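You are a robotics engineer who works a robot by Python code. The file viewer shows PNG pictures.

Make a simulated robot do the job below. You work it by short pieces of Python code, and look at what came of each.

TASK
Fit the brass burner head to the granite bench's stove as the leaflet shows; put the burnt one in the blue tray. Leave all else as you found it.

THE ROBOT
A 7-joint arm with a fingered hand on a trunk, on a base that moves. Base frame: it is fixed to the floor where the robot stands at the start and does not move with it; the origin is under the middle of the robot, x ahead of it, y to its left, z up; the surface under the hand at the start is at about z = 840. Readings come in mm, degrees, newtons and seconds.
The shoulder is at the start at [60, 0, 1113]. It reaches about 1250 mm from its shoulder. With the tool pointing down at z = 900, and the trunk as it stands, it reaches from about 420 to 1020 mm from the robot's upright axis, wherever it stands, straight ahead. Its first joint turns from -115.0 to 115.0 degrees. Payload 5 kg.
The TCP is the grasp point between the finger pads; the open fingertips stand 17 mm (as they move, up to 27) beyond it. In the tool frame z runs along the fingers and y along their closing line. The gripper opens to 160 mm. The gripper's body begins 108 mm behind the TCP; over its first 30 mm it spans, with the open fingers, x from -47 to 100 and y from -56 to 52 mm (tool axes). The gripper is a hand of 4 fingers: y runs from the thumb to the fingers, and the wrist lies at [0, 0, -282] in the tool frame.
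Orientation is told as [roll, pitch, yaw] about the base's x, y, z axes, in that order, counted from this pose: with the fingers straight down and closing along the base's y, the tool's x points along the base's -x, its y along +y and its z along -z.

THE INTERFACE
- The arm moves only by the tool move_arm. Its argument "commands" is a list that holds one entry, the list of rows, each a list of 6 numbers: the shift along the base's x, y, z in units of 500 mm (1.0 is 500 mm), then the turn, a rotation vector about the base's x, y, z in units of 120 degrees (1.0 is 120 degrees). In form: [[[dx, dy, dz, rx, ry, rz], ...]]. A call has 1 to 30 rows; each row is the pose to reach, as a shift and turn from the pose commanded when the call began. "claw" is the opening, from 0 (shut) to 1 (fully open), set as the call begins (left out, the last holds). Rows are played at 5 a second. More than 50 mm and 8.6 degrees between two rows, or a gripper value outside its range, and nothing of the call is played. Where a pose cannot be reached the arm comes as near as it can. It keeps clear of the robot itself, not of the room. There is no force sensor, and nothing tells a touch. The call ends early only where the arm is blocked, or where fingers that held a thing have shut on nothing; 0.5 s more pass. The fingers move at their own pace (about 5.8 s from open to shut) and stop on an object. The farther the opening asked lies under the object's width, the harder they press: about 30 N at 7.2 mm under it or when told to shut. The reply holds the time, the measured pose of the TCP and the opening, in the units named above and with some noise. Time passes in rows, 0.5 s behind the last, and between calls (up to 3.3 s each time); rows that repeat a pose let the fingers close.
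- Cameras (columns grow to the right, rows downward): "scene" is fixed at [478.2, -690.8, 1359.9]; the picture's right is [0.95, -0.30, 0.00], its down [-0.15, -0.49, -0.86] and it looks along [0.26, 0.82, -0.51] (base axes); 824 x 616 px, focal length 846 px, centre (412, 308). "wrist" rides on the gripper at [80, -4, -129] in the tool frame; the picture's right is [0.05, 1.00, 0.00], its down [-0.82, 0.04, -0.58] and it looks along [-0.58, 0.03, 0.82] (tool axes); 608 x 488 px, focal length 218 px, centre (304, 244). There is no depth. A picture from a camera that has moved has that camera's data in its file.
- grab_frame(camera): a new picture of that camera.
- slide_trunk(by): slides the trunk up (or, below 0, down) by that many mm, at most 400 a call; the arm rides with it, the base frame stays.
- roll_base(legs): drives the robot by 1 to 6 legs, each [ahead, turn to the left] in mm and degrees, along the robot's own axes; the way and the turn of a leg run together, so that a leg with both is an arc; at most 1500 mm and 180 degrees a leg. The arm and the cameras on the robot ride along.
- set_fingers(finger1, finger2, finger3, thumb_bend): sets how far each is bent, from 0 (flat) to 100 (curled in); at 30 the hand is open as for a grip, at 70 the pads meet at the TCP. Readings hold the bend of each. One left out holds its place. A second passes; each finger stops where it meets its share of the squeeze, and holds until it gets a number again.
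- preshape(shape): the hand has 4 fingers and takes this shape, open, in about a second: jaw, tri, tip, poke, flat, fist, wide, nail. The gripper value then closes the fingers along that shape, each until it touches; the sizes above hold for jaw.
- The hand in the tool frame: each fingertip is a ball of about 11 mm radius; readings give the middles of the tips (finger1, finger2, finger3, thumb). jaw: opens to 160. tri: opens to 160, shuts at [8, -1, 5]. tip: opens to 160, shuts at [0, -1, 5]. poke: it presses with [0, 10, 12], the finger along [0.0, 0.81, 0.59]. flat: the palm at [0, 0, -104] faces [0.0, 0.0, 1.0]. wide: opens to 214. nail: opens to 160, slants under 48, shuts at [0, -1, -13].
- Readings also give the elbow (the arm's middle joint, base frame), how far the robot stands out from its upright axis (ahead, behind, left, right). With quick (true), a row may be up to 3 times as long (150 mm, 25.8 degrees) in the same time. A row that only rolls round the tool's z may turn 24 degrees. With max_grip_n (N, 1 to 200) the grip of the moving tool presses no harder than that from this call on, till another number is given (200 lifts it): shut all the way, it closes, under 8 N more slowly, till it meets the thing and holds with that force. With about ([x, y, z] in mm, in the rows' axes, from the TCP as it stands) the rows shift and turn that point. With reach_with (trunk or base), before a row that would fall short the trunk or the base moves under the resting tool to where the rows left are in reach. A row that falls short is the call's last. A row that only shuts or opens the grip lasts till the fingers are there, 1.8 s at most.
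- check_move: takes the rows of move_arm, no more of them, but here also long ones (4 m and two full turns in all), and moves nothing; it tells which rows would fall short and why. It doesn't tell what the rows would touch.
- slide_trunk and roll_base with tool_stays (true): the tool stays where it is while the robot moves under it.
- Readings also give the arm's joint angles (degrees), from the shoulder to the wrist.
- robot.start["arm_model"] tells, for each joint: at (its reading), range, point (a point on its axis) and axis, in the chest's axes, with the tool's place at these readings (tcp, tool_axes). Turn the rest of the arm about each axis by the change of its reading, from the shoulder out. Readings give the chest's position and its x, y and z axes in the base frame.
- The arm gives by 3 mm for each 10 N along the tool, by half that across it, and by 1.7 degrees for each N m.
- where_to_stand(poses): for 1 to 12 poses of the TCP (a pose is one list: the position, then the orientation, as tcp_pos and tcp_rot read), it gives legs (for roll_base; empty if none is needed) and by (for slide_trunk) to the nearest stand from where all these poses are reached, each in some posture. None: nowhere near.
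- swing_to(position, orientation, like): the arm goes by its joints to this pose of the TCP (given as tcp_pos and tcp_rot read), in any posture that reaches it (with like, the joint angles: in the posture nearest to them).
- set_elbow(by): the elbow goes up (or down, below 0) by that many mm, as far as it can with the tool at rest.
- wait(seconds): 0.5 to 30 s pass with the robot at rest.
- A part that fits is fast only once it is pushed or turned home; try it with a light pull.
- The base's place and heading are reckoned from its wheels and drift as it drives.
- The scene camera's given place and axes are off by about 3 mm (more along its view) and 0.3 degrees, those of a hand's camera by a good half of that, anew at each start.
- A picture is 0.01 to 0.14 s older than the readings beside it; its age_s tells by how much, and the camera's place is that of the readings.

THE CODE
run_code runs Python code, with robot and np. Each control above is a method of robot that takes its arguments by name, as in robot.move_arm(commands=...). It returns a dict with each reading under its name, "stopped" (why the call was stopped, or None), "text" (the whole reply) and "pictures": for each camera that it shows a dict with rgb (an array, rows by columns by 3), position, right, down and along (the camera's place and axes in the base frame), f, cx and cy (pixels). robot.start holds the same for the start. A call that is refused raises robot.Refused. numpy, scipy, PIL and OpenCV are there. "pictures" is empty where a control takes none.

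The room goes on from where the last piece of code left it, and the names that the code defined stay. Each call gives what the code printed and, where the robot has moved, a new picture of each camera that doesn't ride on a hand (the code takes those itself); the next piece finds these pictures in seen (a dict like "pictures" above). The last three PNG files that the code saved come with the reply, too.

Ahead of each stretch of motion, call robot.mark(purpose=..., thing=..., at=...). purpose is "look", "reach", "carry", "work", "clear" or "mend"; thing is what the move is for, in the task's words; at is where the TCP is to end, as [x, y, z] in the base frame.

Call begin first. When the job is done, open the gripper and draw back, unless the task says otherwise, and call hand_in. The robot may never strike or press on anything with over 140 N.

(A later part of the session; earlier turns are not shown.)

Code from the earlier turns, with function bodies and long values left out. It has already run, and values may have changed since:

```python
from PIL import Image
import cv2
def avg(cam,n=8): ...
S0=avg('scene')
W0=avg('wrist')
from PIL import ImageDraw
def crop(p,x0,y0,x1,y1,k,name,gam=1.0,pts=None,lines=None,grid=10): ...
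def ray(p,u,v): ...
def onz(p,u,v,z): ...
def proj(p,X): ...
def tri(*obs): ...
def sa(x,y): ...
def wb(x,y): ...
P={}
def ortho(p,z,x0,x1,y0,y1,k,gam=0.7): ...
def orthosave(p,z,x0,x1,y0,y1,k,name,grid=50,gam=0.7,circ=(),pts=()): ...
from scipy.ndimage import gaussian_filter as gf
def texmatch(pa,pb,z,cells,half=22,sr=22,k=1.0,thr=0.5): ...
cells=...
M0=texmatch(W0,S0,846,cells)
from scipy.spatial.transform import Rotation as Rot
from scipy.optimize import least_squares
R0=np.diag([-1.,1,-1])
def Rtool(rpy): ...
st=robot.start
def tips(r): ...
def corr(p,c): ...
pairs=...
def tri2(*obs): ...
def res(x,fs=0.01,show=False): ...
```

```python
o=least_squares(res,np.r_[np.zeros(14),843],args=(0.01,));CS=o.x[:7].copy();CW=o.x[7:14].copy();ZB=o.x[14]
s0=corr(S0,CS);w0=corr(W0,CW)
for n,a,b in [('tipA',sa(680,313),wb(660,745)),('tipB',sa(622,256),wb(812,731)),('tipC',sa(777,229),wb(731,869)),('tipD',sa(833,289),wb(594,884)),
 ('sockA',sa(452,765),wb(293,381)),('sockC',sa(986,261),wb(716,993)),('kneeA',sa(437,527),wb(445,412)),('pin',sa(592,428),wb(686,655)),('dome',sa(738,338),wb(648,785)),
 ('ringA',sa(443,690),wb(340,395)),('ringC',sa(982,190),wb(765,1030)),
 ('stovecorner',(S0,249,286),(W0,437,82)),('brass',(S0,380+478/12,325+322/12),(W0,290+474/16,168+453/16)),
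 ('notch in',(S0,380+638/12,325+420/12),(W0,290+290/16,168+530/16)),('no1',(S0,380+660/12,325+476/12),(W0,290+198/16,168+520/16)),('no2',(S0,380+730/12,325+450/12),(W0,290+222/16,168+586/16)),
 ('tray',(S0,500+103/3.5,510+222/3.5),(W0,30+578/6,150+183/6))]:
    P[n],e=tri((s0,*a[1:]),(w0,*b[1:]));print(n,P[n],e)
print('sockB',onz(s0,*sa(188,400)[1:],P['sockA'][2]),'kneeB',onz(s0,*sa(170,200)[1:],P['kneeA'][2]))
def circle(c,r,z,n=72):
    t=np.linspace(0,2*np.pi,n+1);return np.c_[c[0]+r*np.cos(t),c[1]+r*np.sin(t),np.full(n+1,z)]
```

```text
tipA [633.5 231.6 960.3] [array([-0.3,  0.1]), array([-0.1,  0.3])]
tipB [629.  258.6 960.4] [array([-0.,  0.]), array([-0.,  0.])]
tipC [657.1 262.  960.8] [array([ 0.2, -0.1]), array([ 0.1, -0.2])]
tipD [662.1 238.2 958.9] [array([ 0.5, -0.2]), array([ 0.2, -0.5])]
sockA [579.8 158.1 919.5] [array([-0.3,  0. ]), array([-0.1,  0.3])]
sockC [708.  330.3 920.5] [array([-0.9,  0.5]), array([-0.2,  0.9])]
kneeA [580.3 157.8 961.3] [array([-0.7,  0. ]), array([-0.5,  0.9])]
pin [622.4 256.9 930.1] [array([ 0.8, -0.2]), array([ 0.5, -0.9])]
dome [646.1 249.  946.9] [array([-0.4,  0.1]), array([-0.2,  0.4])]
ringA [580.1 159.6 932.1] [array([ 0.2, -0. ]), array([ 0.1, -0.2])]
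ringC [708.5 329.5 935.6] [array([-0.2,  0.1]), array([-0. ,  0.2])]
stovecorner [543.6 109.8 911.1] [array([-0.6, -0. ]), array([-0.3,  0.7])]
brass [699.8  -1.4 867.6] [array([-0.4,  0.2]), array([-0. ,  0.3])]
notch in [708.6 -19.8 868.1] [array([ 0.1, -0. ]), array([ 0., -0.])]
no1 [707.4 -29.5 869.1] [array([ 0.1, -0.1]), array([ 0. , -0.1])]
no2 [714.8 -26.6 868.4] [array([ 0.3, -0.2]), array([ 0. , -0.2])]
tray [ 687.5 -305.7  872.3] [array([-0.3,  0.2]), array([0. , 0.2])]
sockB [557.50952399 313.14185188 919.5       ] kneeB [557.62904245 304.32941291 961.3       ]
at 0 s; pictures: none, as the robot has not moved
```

```python
def supp(m):
    cx,cy,a,R,zr,zt,ri,zs=m
    L=[circle((cx,cy),R,zr,144)]
    for i in range(4):
        u=np.array([np.cos(np.radians(a-90*i)),np.sin(np.radians(a-90*i))])
        c=np.array([cx,cy])
        L.append(np.array([[*(c+R*u),zs],[*(c+R*u),zt],[*(c+ri*u),zt]]))
    return L
def dpoly(uv,p):
    a=uv[:-1];d=uv[1:]-a;t=np.clip(((p-a)*d).sum(1)/(d*d).sum(1),0,1);e=a+t[:,None]*d-p
    i=np.argmin((e*e).sum(1));return (e[i,0]*d[i,1]-e[i,1]*d[i,0])/np.linalg.norm(d[i])
ringS=[sa(*q)[1:] for q in [(97,460),(135,555),(220,618),(330,664),(600,698),(760,700),(900,685),(1050,650),(1150,620),(130,380),(250,292),(560,190),(740,177),(900,183),(1070,205)]]
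ringW=[wb(*q)[1:] for q in [(110,690),(175,575),(255,477),(430,330),(520,268),(640,208),(760,158),(880,132),(1000,133),(1100,163),(690,1075),(900,948),(1020,845),(1100,745)]]
def rs(m):
    L=supp(m);r=[dpoly(proj(s0,L[0]),np.array(q)) for q in ringS]+[dpoly(proj(w0,L[0]),np.array(q)) for q in ringW]
    for (i,j),q in {(1,0):sa(452,765),(1,1):sa(437,523),(1,2):sa(680,313),(2,0):sa(188,400),(2,1):sa(168,197),(2,2):sa(622,256),(3,0):sa(986,261),(3,2):sa(777,229),(4,2):sa(833,289)}.items(): r+=list(proj(s0,L[i][j])-q[1:])
    for (i,j),q in {(1,0):wb(293,381),(1,1):wb(445,412),(1,2):wb(660,745),(2,2):wb(812,731),(3,0):wb(716,993),(3,2):wb(731,869),(4,2):wb(594,884)}.items(): r+=list(proj(w0,L[i][j])-q[1:])
    return np.array(r)
o=least_squares(rs,[645,246,-126,108,934,960,20,920]);SUP=o.x;print(SUP.round(2),o.fun.std())
L=supp(SUP);print([l[0].round(1) for l in L[1:]])
C=SUP[:2]
extra=[circle(C,28.5,941),circle(C,28.5,929),circle(C,20,910),circle(C,17.5,946)]
crop(S0,210,145,390,275,7,'a.png',0.6,lines=[proj(s0,l) for l in L+extra])
crop(W0,420,60,608,260,6,'b.png',0.6,lines=[proj(w0,l) for l in L+extra])
B=P['brass']
crop(S0,380,325,460,390,12,'c.png',0.6,lines=[proj(s0,l) for l in [circle(B,28.5,867.6),circle(B,28.5,855.6),circle(B,17.5,872),circle(B,15,842.7)]])
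```

```text
[ 645.1   246.55 -126.53  108.78  933.46  960.66   19.8   918.99] 0.5298959881260406
[array([580.3, 159.1, 919. ]), array([557.7, 311.3, 919. ]), array([709.8, 334. , 919. ]), array([732.5, 181.8, 919. ])]
at 0 s; pictures: a.png, b.png, c.png
```

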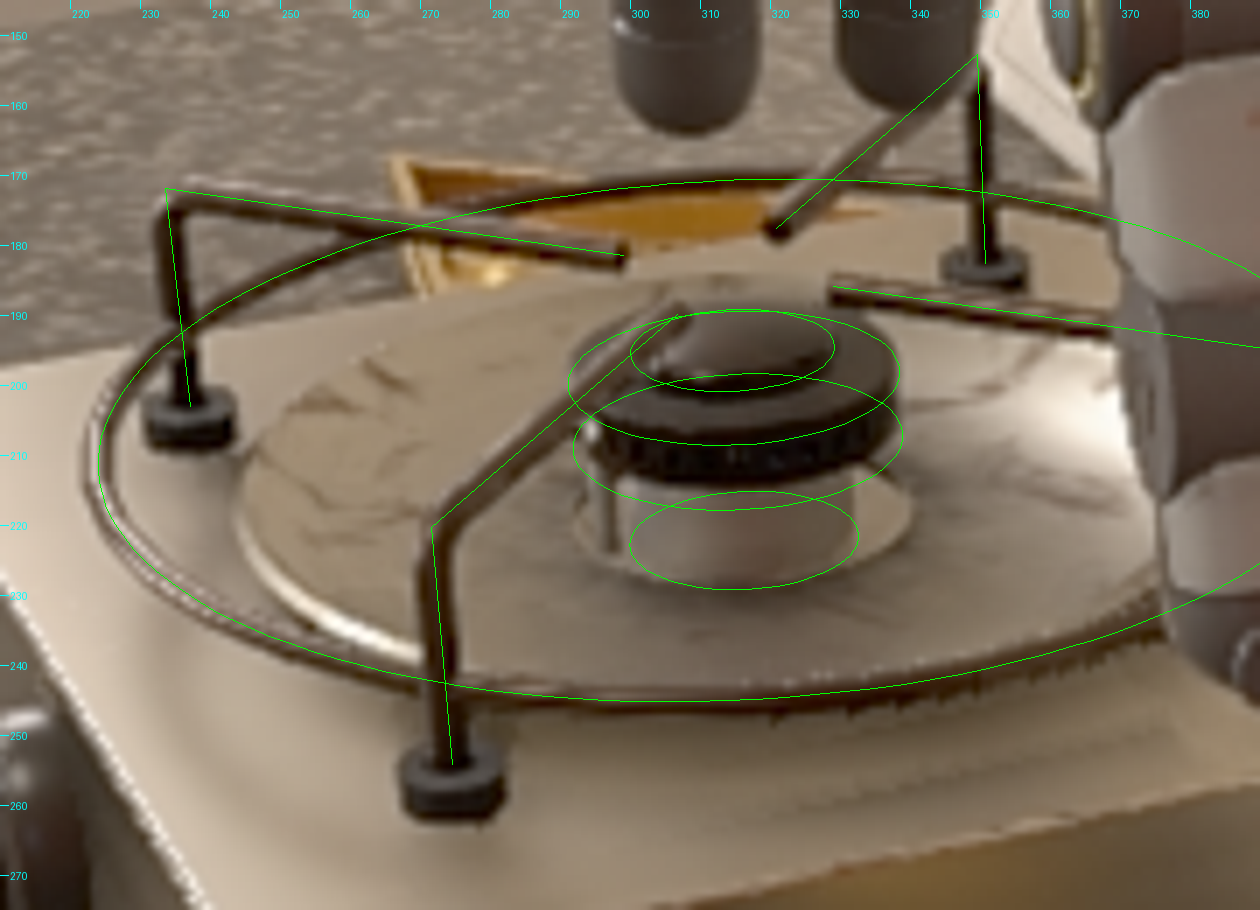

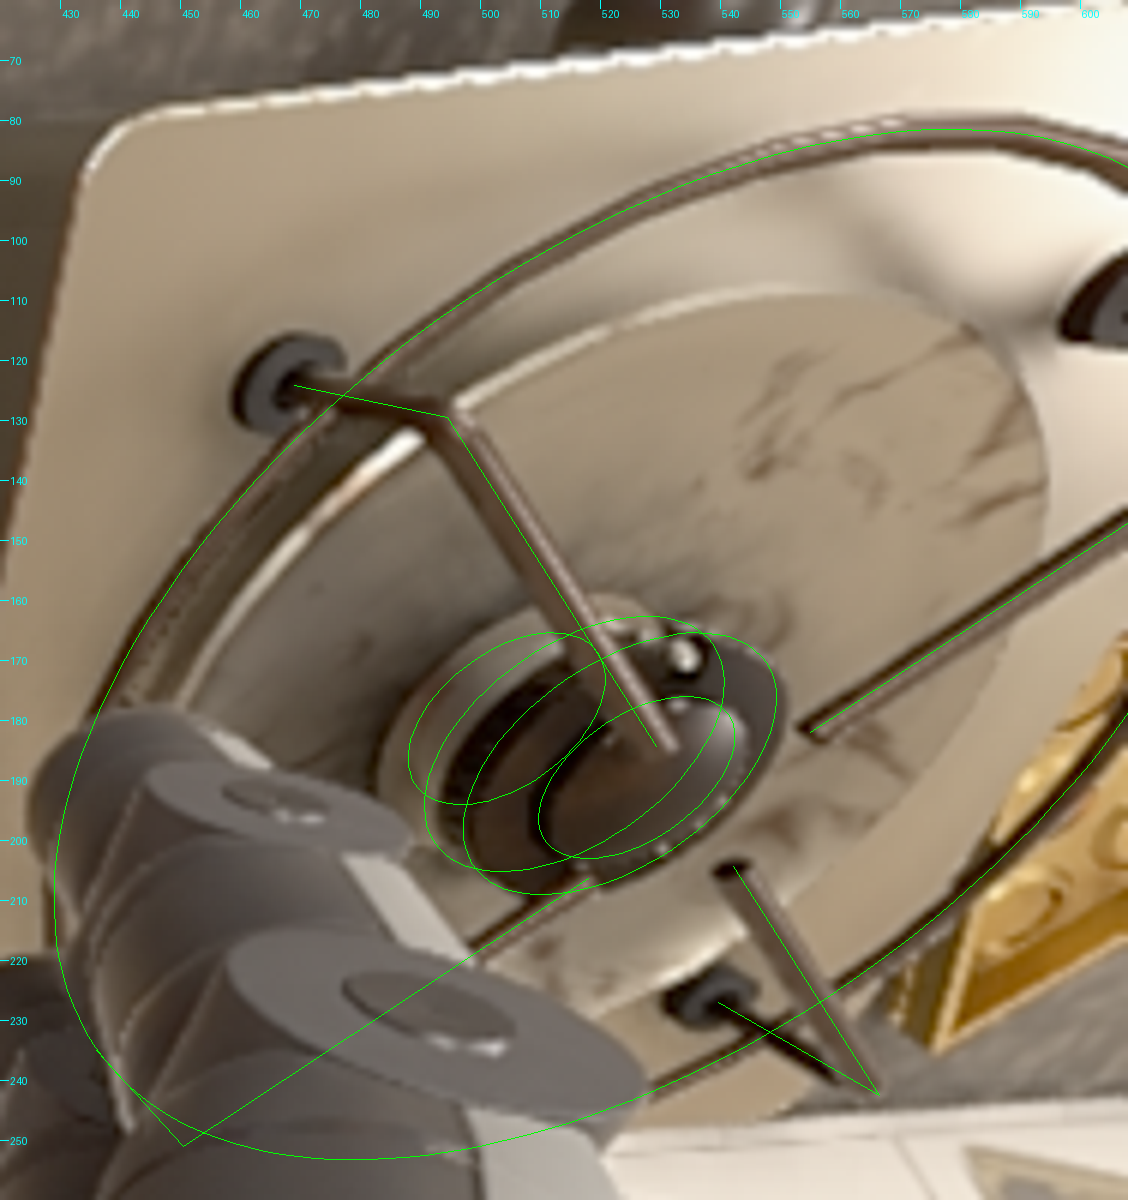

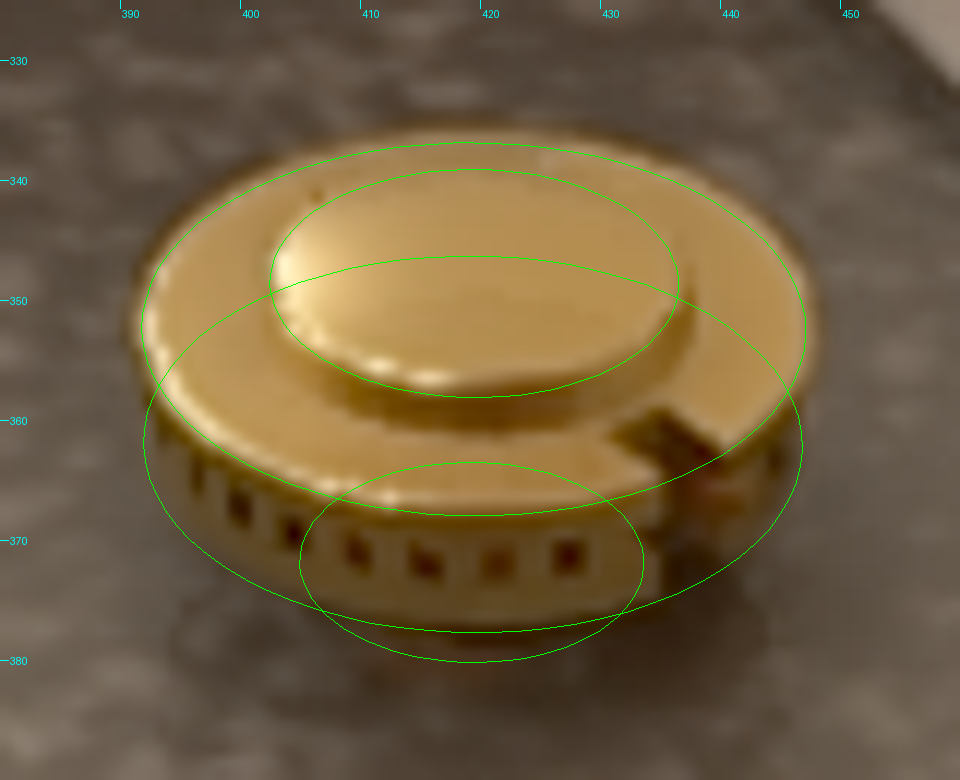

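```python
from scipy.spatial.transform import Slerp
from scipy.ndimage import gaussian_filter1d
CMD={'p':np.array([637.7,-30.,1077.]),'R':Rot.from_euler('xyz',[0,0,0],degrees=True)}
def E(r): return Rot.from_euler('xyz',[0,0,r] if np.isscalar(r) else r,degrees=True)
def plan(wps,v=35,w=7.5,blend=0,ease=True):
    ps=[CMD['p']]+[np.array(p,float) for p,r in wps];Rs=Rot.concatenate([CMD['R']]+[r if isinstance(r,Rot) else E(r) for p,r in wps])
    c=[max(np.linalg.norm(ps[i+1]-ps[i])/v,np.degrees((Rs[i+1]*Rs[i].inv()).magnitude())/w,1e-3) for i in range(len(wps))]
    T=np.r_[0,np.cumsum(c)];n=int(np.ceil(T[-1]))
    sp=np.ones(n)
    if ease and n>=2: sp=np.r_[0.35,0.7,np.ones(n-2),0.7,0.3]
    s=np.clip(np.cumsum(sp)/sp.sum()*T[-1],0,T[-1])
    def pos(t): return np.stack([np.interp(t,T,[p[k] for p in ps]) for k in range(3)],-1)
    rows=[];sl=Slerp(T,Rs)
    for t in s:
        h=min(blend,t,T[-1]-t);p=pos(np.linspace(t-h,t+h,21)).mean(0)
        rows.append([*((p-ps[0])/500),*(np.degrees((sl(t)*Rs[0].inv()).as_rotvec())/120)])
    return [[float(x) for x in r] for r in rows],ps[-1],Rs[-1]
def show(r):
    print({k:r.get(k) for k in ['stopped','time_s','tcp_pos','tcp_rot','grip_width','bend','fingertips','joint angles']})
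def go(wps,claw=None,v=35,w=7.5,blend=0,ease=True,**kw):
    global last
    rows,p,R=plan(wps,v,w,blend,ease)
    assert len(rows)<=30,len(rows)
    if claw is not None: kw['claw']=claw
    last=robot.move_arm(commands=[rows],**kw);CMD['p']=p;CMD['R']=R
    print(len(rows),'rows; cmd',p.round(1));show(last)
    if last['stopped']: print(last['text'])
    return last
def U(a): return np.array([np.cos(np.radians(a)),np.sin(np.radians(a))])
YB=SUP[2]-90+360-180
GB=C+64*U(YB+180);print(YB,GB)
for y in (80,95,114):
    rows,_,_=plan([((740,-368,950),0),((700,-1,870),y)],v=200,w=30,ease=False);print(y,robot.check_move(commands=[rows])['text'])
robot.mark(purpose='reach',thing='pan support of the stove',at=[*GB,964])
r=go([((*GB,1015),YB)],claw=0.25,v=22)
print(r['text'],r['pictures'].keys())
W1=avg('wrist');S1=avg('scene');w1=corr(W1,CW);s1=corr(S1,CS)
crop(W1,0,0,608,488,2.2,'a.png',0.7,lines=[proj(w1,l) for l in L],grid=50)
```

```text
-36.53230917258878 [593.67289204 284.64913016]
80 every row is in reach
fingertips at the last pose, as now bent (base frame): [[606.0, -14.0, 862.0], [611.0, 15.0, 862.0], [616.0, 45.0, 862.0], [790.0, -16.0, 865.0]]
95 every row is in reach
fingertips at the last pose, as now bent (base frame): [[613.0, -38.0, 862.0], [610.0, -8.0, 862.0], [608.0, 22.0, 862.0], [792.0, 8.0, 865.0]]
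114 every row is in reach
fingertips at the last pose, as now bent (base frame): [[630.0, -64.0, 862.0], [618.0, -37.0, 862.0], [605.0, -10.0, 862.0], [784.0, 37.0, 865.0]]
17 rows; cmd [ 593.7  284.6 1015. ]
{'stopped': None, 'time_s': 3.9, 'tcp_pos': [594.3, 286.3, 1016.0], 'tcp_rot': [-0.1, -0.2, -36.6], 'grip_width': 38.9, 'bend': [60.0, 60.0, 60.0, 60.0], 'fingertips': [[29.6, 30.1, 5.7], [0.5, 29.7, 5.4], [-30.0, 29.0, 5.9], [-0.1, -32.0, 3.8]], 'joint angles': [-9.8, 23.1, 22.8, 108.4, -11.6, 50.6, -15.0]}
time_s: 3.9
tcp_pos: [594.3, 286.3, 1016.0]
tcp_rot: [-0.1, -0.2, -36.6]
grip_width: 38.9
shape: jaw
bend: [60.0, 60.0, 60.0, 60.0]
fingertips: [[29.6, 30.1, 5.7], [0.5, 29.7, 5.4], [-30.0, 29.0, 5.9], [-0.1, -32.0, 3.8]]
joint angles: [-9.8, 23.1, 22.8, 108.4, -11.6, 50.6, -15.0]
elbow: [287.6, 54.7, 1559.8]
joints allow a turn about the tool's z of: [250.0, -200.0]
trunk travel left (down, up): [-468.0, 522.0]
robot x, y, heading: [1.7, -2.6, -0.0]
stands out: [674.0, 310.0, 374.0, 350.0]
chest position: [1.3, 1.0, 1112.7]
chest axes: [[1.0, 0.0, 0.0001], [0.0, 1.0, 0.0], [-0.0001, 0.0, 1.0]] dict_keys([])
at 4 s; pictures: scene, a.png
```

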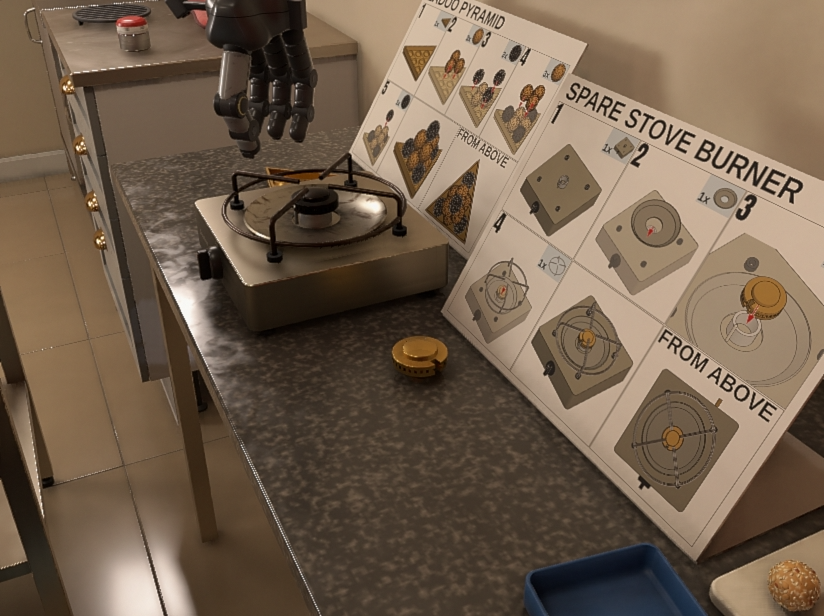

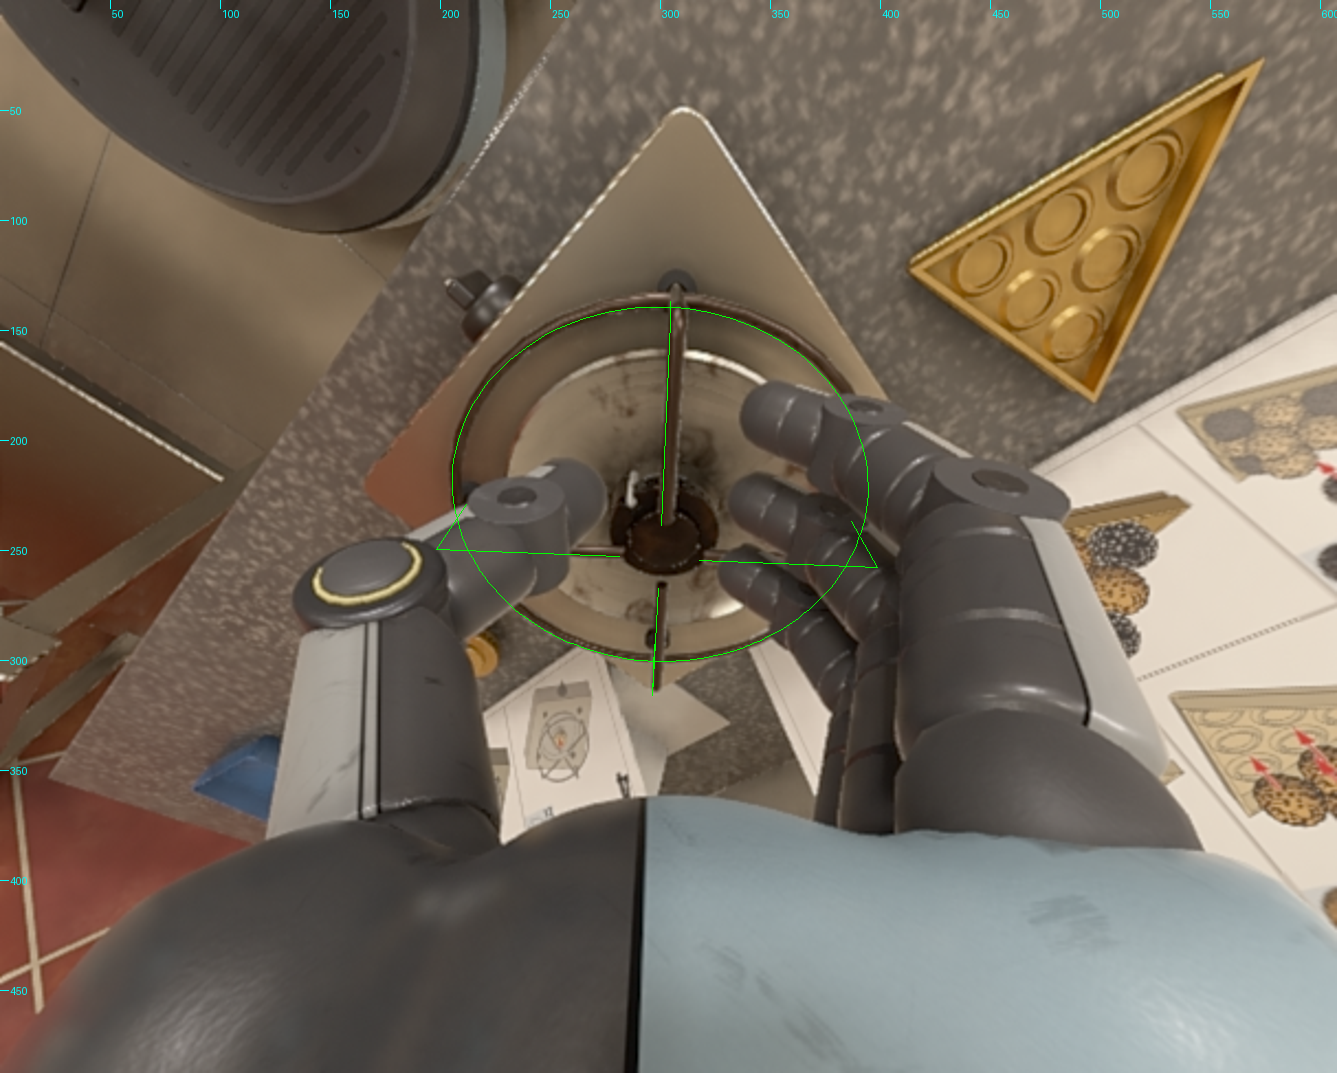

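```python
crop(W1,195,110,405,320,6,'a.png',0.6)
crop(S1,205,70,425,275,6,'b.png',0.6)
crop(W1,270,200,335,275,14,'c.png',0.5)
print(W1['position'],W1['along'], np.array(r['tcp_pos'])+Rtool(r['tcp_rot'])@[80,-4,-129], W0['position']-np.array(st['tcp_pos']))
```

```text
[ 526.7  331.6 1146. ] [ 0.4835 -0.3222 -0.8138] [ 527.46281292  331.23567725 1144.72674677] [-79.3  -3.9 128.8]
at 4 s; pictures: a.png, b.png, c.png
```

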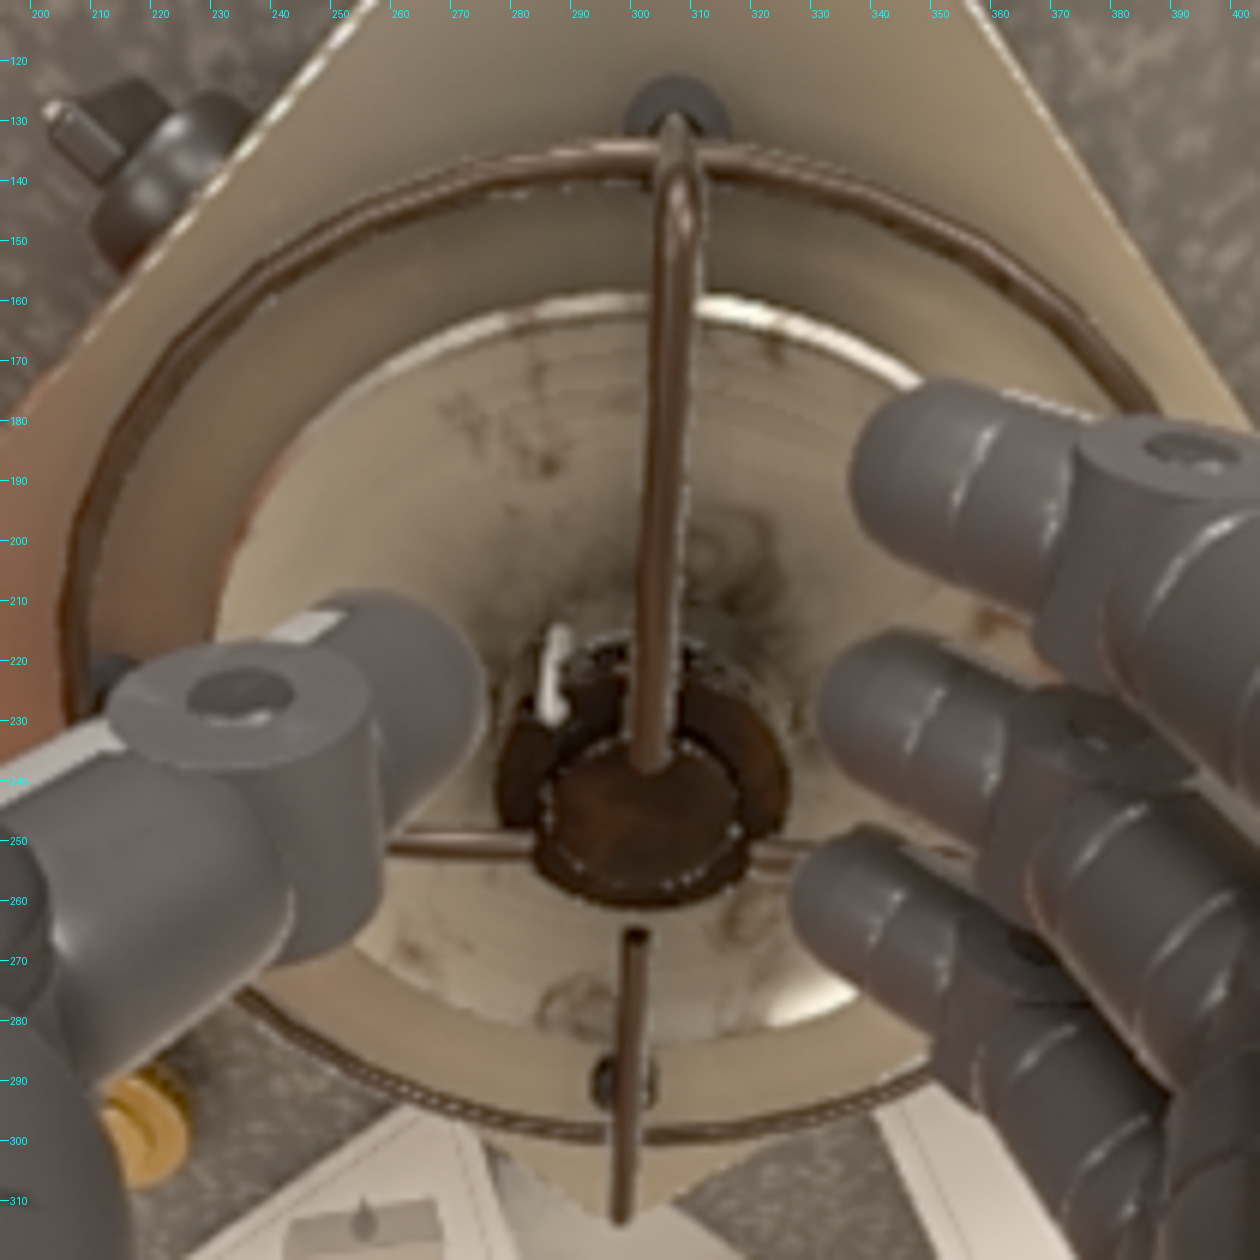

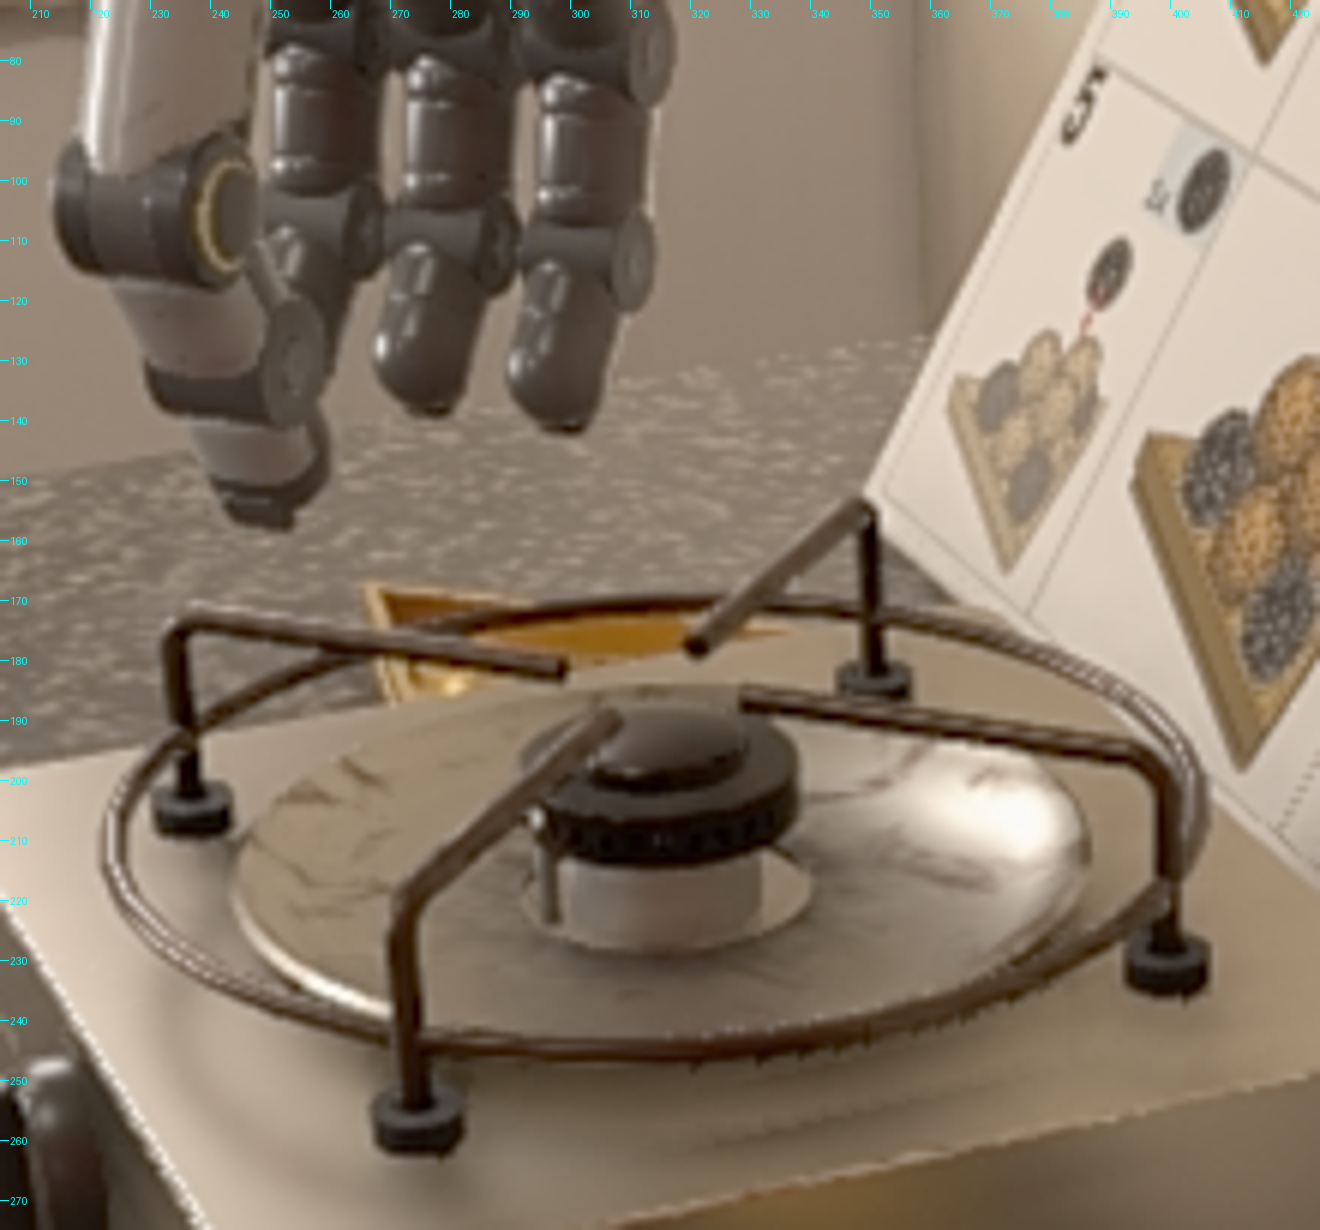

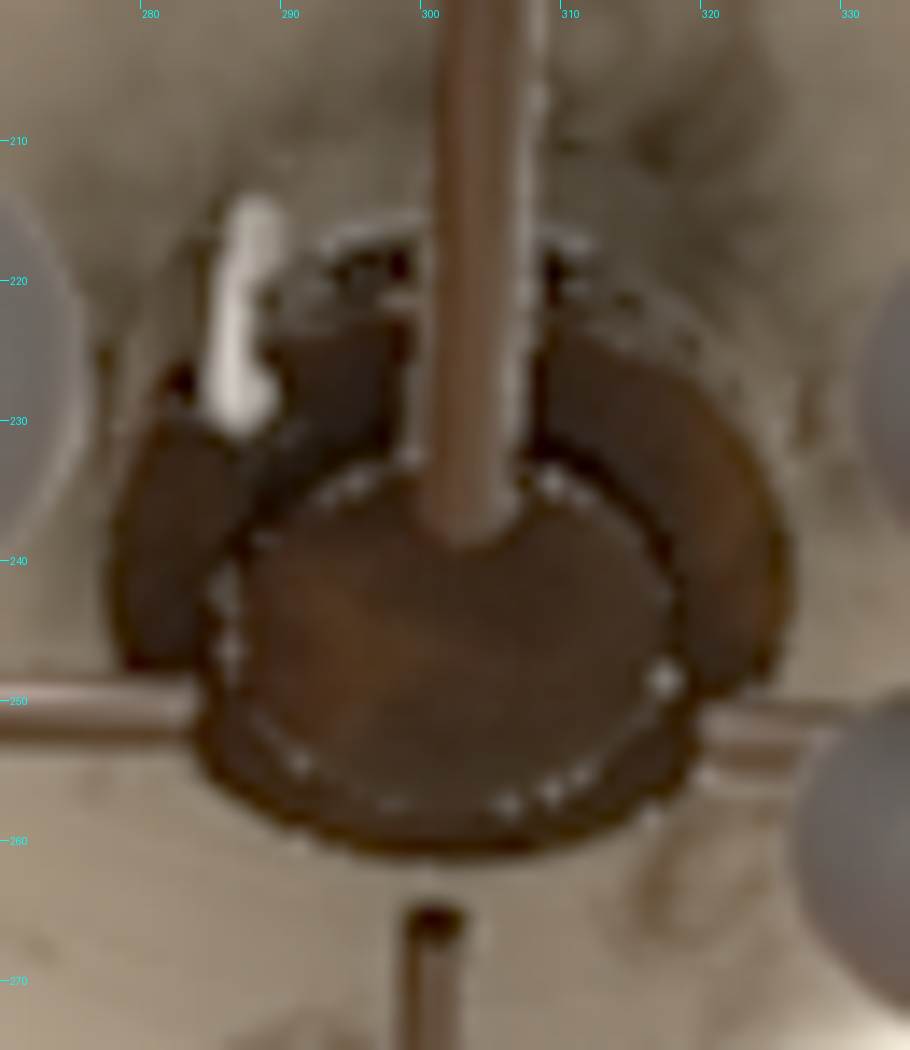

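```python
def wa(x,y): return np.array([195+x/6,110+y/6])
def wc(x,y): return np.array([270+x/14,200+y/14])
def sb(x,y): return np.array([205+x/6,70+y/6])
ringW1=[wa(*q) for q in [(78,690),(74,600),(95,500),(175,362),(262,280),(370,212),(500,168),(620,153),(750,162),(870,195),(980,248),(1070,320),(1135,395),(270,1012),(380,1078),(480,1114),(580,1133),(700,1136),(800,1120),(900,1088)]]
ringS1=ringS+[sb(*q) for q in [(1020,645),(1110,685),(1180,745),(1100,945),(1020,985)]]
obS={(1,0):sb(418,1108),(1,2):sa(680,313)[1:],(2,0):sa(188,403)[1:],(2,2):sa(622,256)[1:],(3,0):sb(874,675),(3,2):sa(777,229)[1:],(4,2):sa(833,289)[1:],(4,0):sb(1167,950)}
obW0={(1,0):wb(293,381)[1:],(1,2):wb(660,745)[1:],(2,2):wb(812,731)[1:],(3,0):wb(716,993)[1:],(3,2):wb(731,869)[1:],(4,2):wb(594,884)[1:]}
obW1={(2,0):wa(679,122),(2,2):wc(468,510),(4,2):wc(435,922),(1,2):wc(195,714),(3,2):wc(697,735)}
armS={1:[sb(410,1000),sb(405,940),sb(470,835),sb(550,770)],2:[sb(181,690),sb(260,627),sb(450,655)],3:[sb(870,570),sb(790,570)],4:[sb(1168,830),sb(900,723),sb(1080,748)]}
armW1={2:[wa(673,300),wa(664,500),wa(656,680)],4:[wa(631,1020),wa(623,1200)],1:[wa(420,842)]}
cells=[(x,y) for x in range(470,640,40) for y in range(520,700,40)]
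M1=texmatch(w1,s1,ZB,cells,half=28,sr=15,thr=0.55);print([(np.round(c,1),round(q,2)) for a,b,q,c in M1])
r1=r
def unpack(x): return corr(S0,x[:7]),corr(corr(W0,x[15:21]),x[7:14]),corr(corr(W1,x[21:27]),x[7:14])
def res2(x,fs=0.01,show=False):
    s,w,v=unpack(x);z=x[14];L=supp(x[27:35])
    r=[x[:3]/[3,3,5],x[3:6]/0.3,[x[6]/fs],x[7:10]/1.8,x[10:13]/0.2,[x[13]/fs],x[15:27]/np.tile([.4,.4,.4,.1,.1,.1],2)]
    m=np.concatenate([proj(s,onz(w,*a,z))-b for a,b,q,c in M0 if q>0.9]+[proj(s,onz(v,*a,z))-b for a,b,q,c in M1])
    t=np.r_[(proj(s,tips(st)[:2])-np.array([[285+162/7,110+308/7],[285+381/7,110+287/7]])).ravel(),(proj(s,tips(r1)[1:3])-[sb(422,364),sb(554,380)]).ravel()]
    tw=(proj(v,tips(r1)[:3])-[wa(944,473),wa(899,712),wa(862,901)]).ravel()
    e=[dpoly(proj(s,L[0]),np.array(q)) for q in ringS1]+[dpoly(proj(w,L[0]),np.array(q)) for q in ringW]+[dpoly(proj(v,L[0]),q) for q in ringW1]
    L=supp(x[27:35]+np.r_[0,0,0,x[35],0,0,0,0])
    for cam,ob in((s,obS),(w,obW0),(v,obW1)):
        for (i,j),q in ob.items(): e+=list(proj(cam,L[i][j])-q)
    for cam,ob in((s,armS),(v,armW1)):
        for i,qs in ob.items(): e+=[dpoly(proj(cam,L[i]),q) for q in qs]
    e=np.array(e)
    if show: print(m.std(),t.round(1),tw.round(1),e.std())
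    return np.concatenate(r+[m/0.2,t/0.7,tw/1,e/0.5])
for fs in (1,0.01):
    o=least_squares(res2,np.r_[CS,CW,ZB,np.zeros(12),SUP,0],args=(fs,));print(o.x.round(2),o.cost);res2(o.x,fs,True)
    print(np.sqrt(np.diag(np.linalg.inv(o.jac.T@o.jac))).round(2))
    s0,w0,w1=unpack(o.x)
    print('pin',tri((s0,*sa(592,428)[1:]),(w0,*wb(686,655)[1:]),(w1,*wc(243,400))),tri((w0,*wb(686,655)[1:]),(w1,*wc(243,400))))
    print('pin foot',tri((s0,*sb(549,918)),(w1,*wc(255,222))))
    print('brass',tri((s0,380+478/12,325+322/12),(w0,290+474/16,168+453/16)))
```

```text
[]
[   1.86    1.73    0.08   -0.17   -0.23   -0.27   -0.31    0.13    0.46   -1.14    0.04   -0.07   -0.12   -0.37  840.99    0.09    0.06   -0.37   -0.01
    0.01    0.01   -0.09   -0.03    0.31    0.02   -0.03   -0.04  644.96  250.07 -126.39  109.92  932.15  959.53   19.9   917.31    0.58] 58.89995783235839
0.0430484930198566 [ 0.3  0.4  0.2  0.4 -0.3 -1.2 -0.  -0.4] [ 0.1  0.7 -0.1 -0.8 -0.9 -0.5] 0.4782868137135342
[1.36 0.86 3.48 0.04 0.08 0.06 0.31 0.67 0.53 0.95 0.1  0.1  0.1  0.28 0.74 0.39 0.36 0.36 0.08 0.08 0.08 0.38 0.36 0.35 0.09 0.09 0.09 0.34 0.42 0.12 0.27
 0.46 0.43 0.19 0.54 0.25]
pin (array([620.2, 246.3, 938.5]), [array([ 0.9, -2.7]), array([-2.8, -0.6]), array([-0.1, -1.6])]) (array([620.1, 246.6, 942. ]), [array([-0. ,  0.2]), array([-0.1, -0.2])])
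pin foot (array([619.7, 245.9, 912.7]), [array([ 0.1, -0. ]), array([-0. , -0.1])])
brass (array([700.4,  -0.3, 866. ]), [array([-0.4,  0.2]), array([-0. ,  0.3])])
[   2.23    1.27   -1.92   -0.19   -0.25   -0.3    -0.      0.37    0.6    -1.92    0.05   -0.1    -0.15   -0.    841.16    0.18    0.11   -0.52   -0.01
    0.01    0.     -0.17   -0.08    0.43    0.02   -0.04   -0.04  644.95  250.04 -126.39  109.85  932.04  959.45   19.89  917.17    0.52] 60.703473047845044
0.052171199886149475 [ 0.2  0.5  0.2  0.4 -0.3 -1.4 -0.1 -0.6] [ 0.   0.7 -0.2 -0.9 -1.  -0.5] 0.47246452655285975
[1.34 0.82 2.53 0.04 0.07 0.05 0.01 0.64 0.51 0.68 0.09 0.09 0.1  0.01 0.73 0.38 0.36 0.35 0.08 0.08 0.08 0.38 0.36 0.35 0.09 0.09 0.09 0.34 0.41 0.12 0.26
 0.45 0.43 0.19 0.53 0.24]
pin (array([620.2, 246.2, 938.4]), [array([ 0.9, -2.7]), array([-2.8, -0.6]), array([-0.1, -1.7])]) (array([620.2, 246.5, 942. ]), [array([-0. ,  0.2]), array([-0.1, -0.2])])
pin foot (array([619.8, 245.8, 912.6]), [array([ 0.1, -0. ]), array([-0. , -0.1])])
brass (array([700.5,  -0.3, 866.2]), [array([-0.4,  0.2]), array([-0. ,  0.3])])
at 4 s; pictures: none, as the robot has not moved
```

```python
XB=o.x.copy();CS=XB[:7];CW=XB[7:14];ZB=XB[14];SUP=XB[27:35].copy();SUP[3]=110.1;L=supp(SUP);C=SUP[:2]
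YB=SUP[2]+90;GB=C+63*U(YB+180)
CMD['p']=CMD['p']+[0.2,1.2,1.0]
r=go([((*GB,963.5),YB)],claw=0.16,v=14)
W2=avg('wrist',3);w2=corr(W2,CW)
crop(W2,150,30,460,340,4,'a.png',0.7,lines=[proj(w2,l) for l in L],grid=50)
print(tips(r).round(1))
```

```text
6 rows; cmd [594.2 287.4 963.5]
{'stopped': None, 'time_s': 5.5, 'tcp_pos': [592.3, 286.4, 962.1], 'tcp_rot': [0.1, -0.2, -36.4], 'grip_width': 24.7, 'bend': [64.0, 64.0, 64.0, 63.0], 'fingertips': [[30.4, 23.0, 5.9], [0.1, 23.0, 5.9], [-30.3, 22.4, 6.2], [-0.1, -24.7, 4.6]], 'joint angles': [-11.1, 26.9, 21.4, 110.6, -13.7, 44.8, -13.3]}
[[581.5 322.9 956.1]
 [605.9 305.  956.2]
 [630.  286.4 956. ]
 [577.7 266.5 957.5]]
at 5 s; pictures: scene, a.png
```

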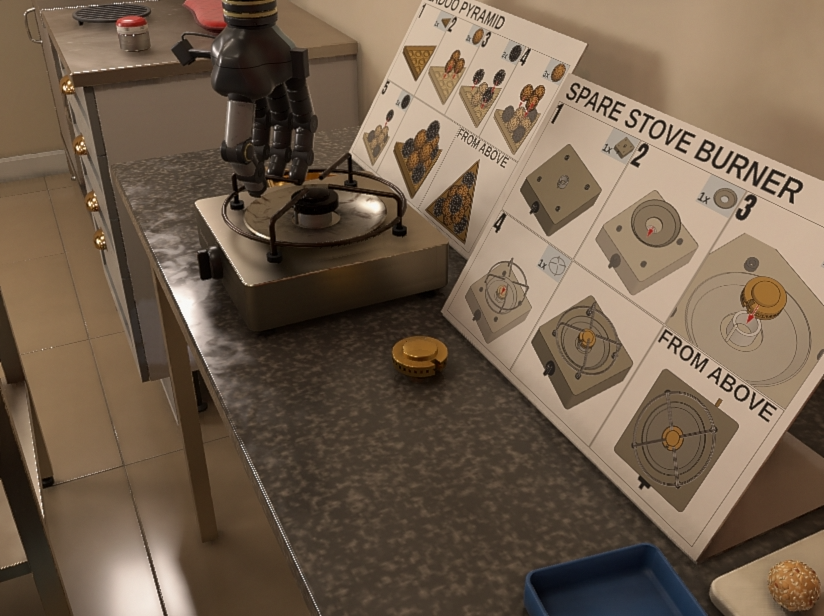

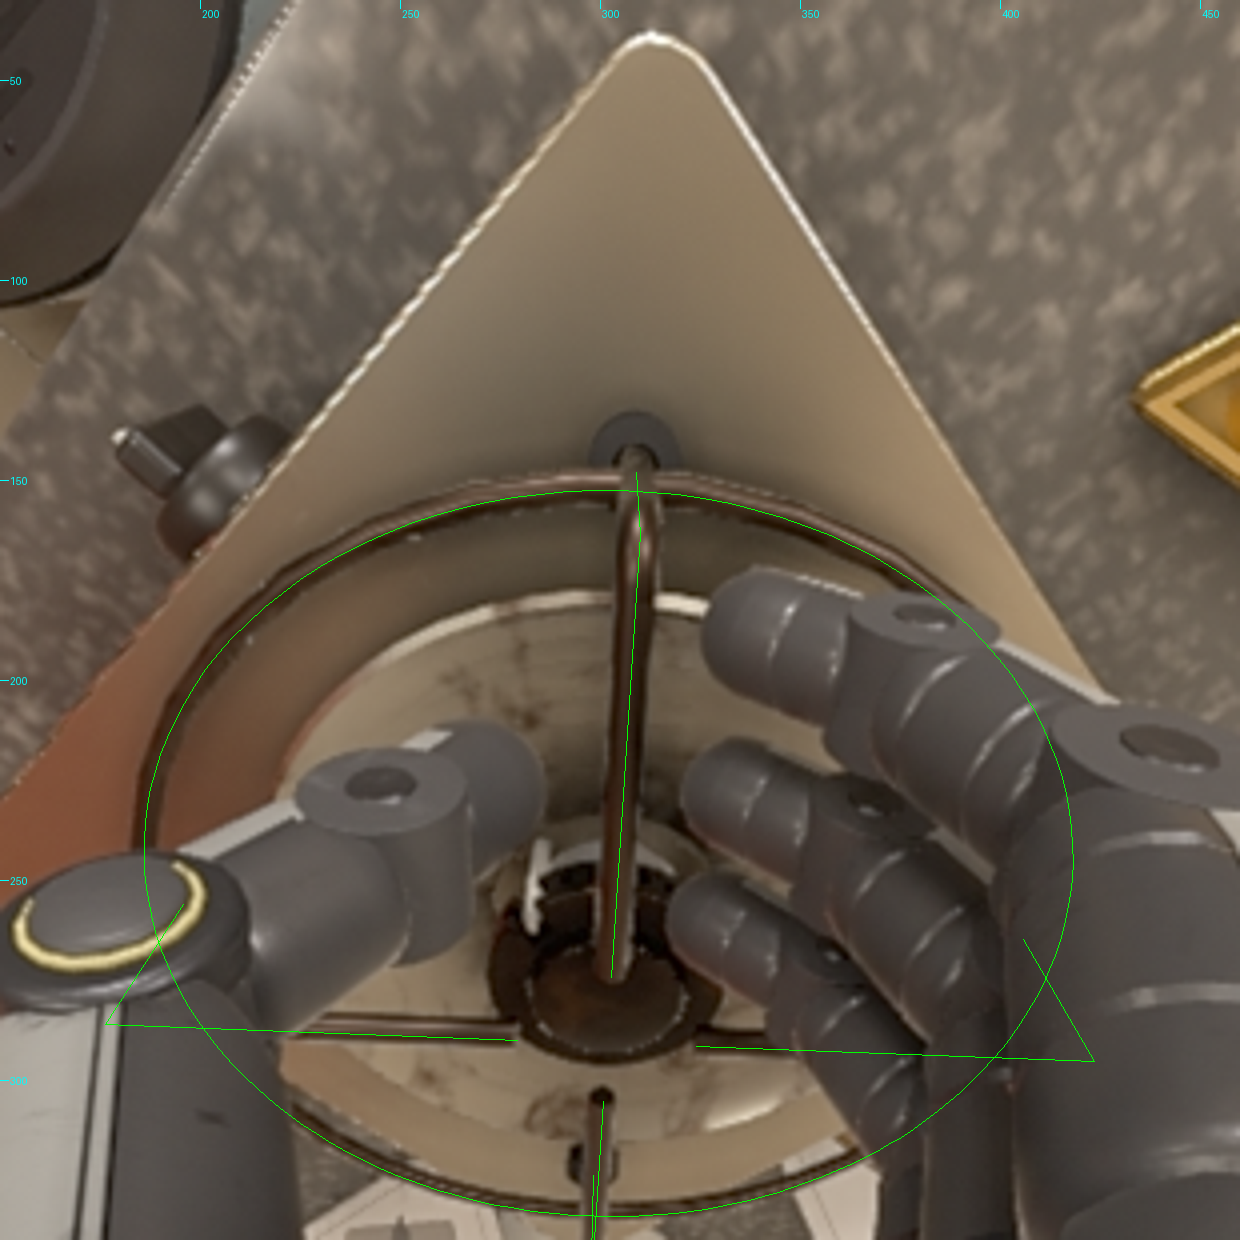

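```python
CMD['p']=CMD['p']-[1.5,1.1,1.1]
g=GB+0.6*U(YB+90)
def hold(p,rot,n,claw,**kw):
    global last
    rows,pp,R=plan([(p,rot)],ease=False)
    rows=rows+[rows[-1]]*(n-1)
    last=robot.move_arm(commands=[rows],claw=claw,**kw);CMD['p']=pp;CMD['R']=R;show(last);return last
r=hold((*g,963.5),YB,4,0.0,max_grip_n=35);rG=r
W3=avg('wrist',4);w3=corr(W3,CW);S3=avg('scene',4)
crop(W3,150,30,460,340,4,'a.png',0.7,lines=[proj(w3,l) for l in L],grid=50)
crop(S3,205,100,425,275,6,'b.png',0.6,lines=[proj(s0,l) for l in L])
```

```text
{'stopped': None, 'time_s': 6.7, 'tcp_pos': [595.3, 288.3, 963.3], 'tcp_rot': [0.1, -0.2, -36.4], 'grip_width': 0.2, 'bend': [70.0, 70.0, 70.0, 70.0], 'fingertips': [[30.3, 11.1, 7.3], [-0.4, 9.9, 7.0], [-29.7, 9.5, 6.2], [0.3, -16.5, 4.9]], 'joint angles': [-11.2, 27.0, 21.4, 110.2, -13.7, 45.1, -13.2]}
at 7 s; pictures: scene, a.png, b.png
```

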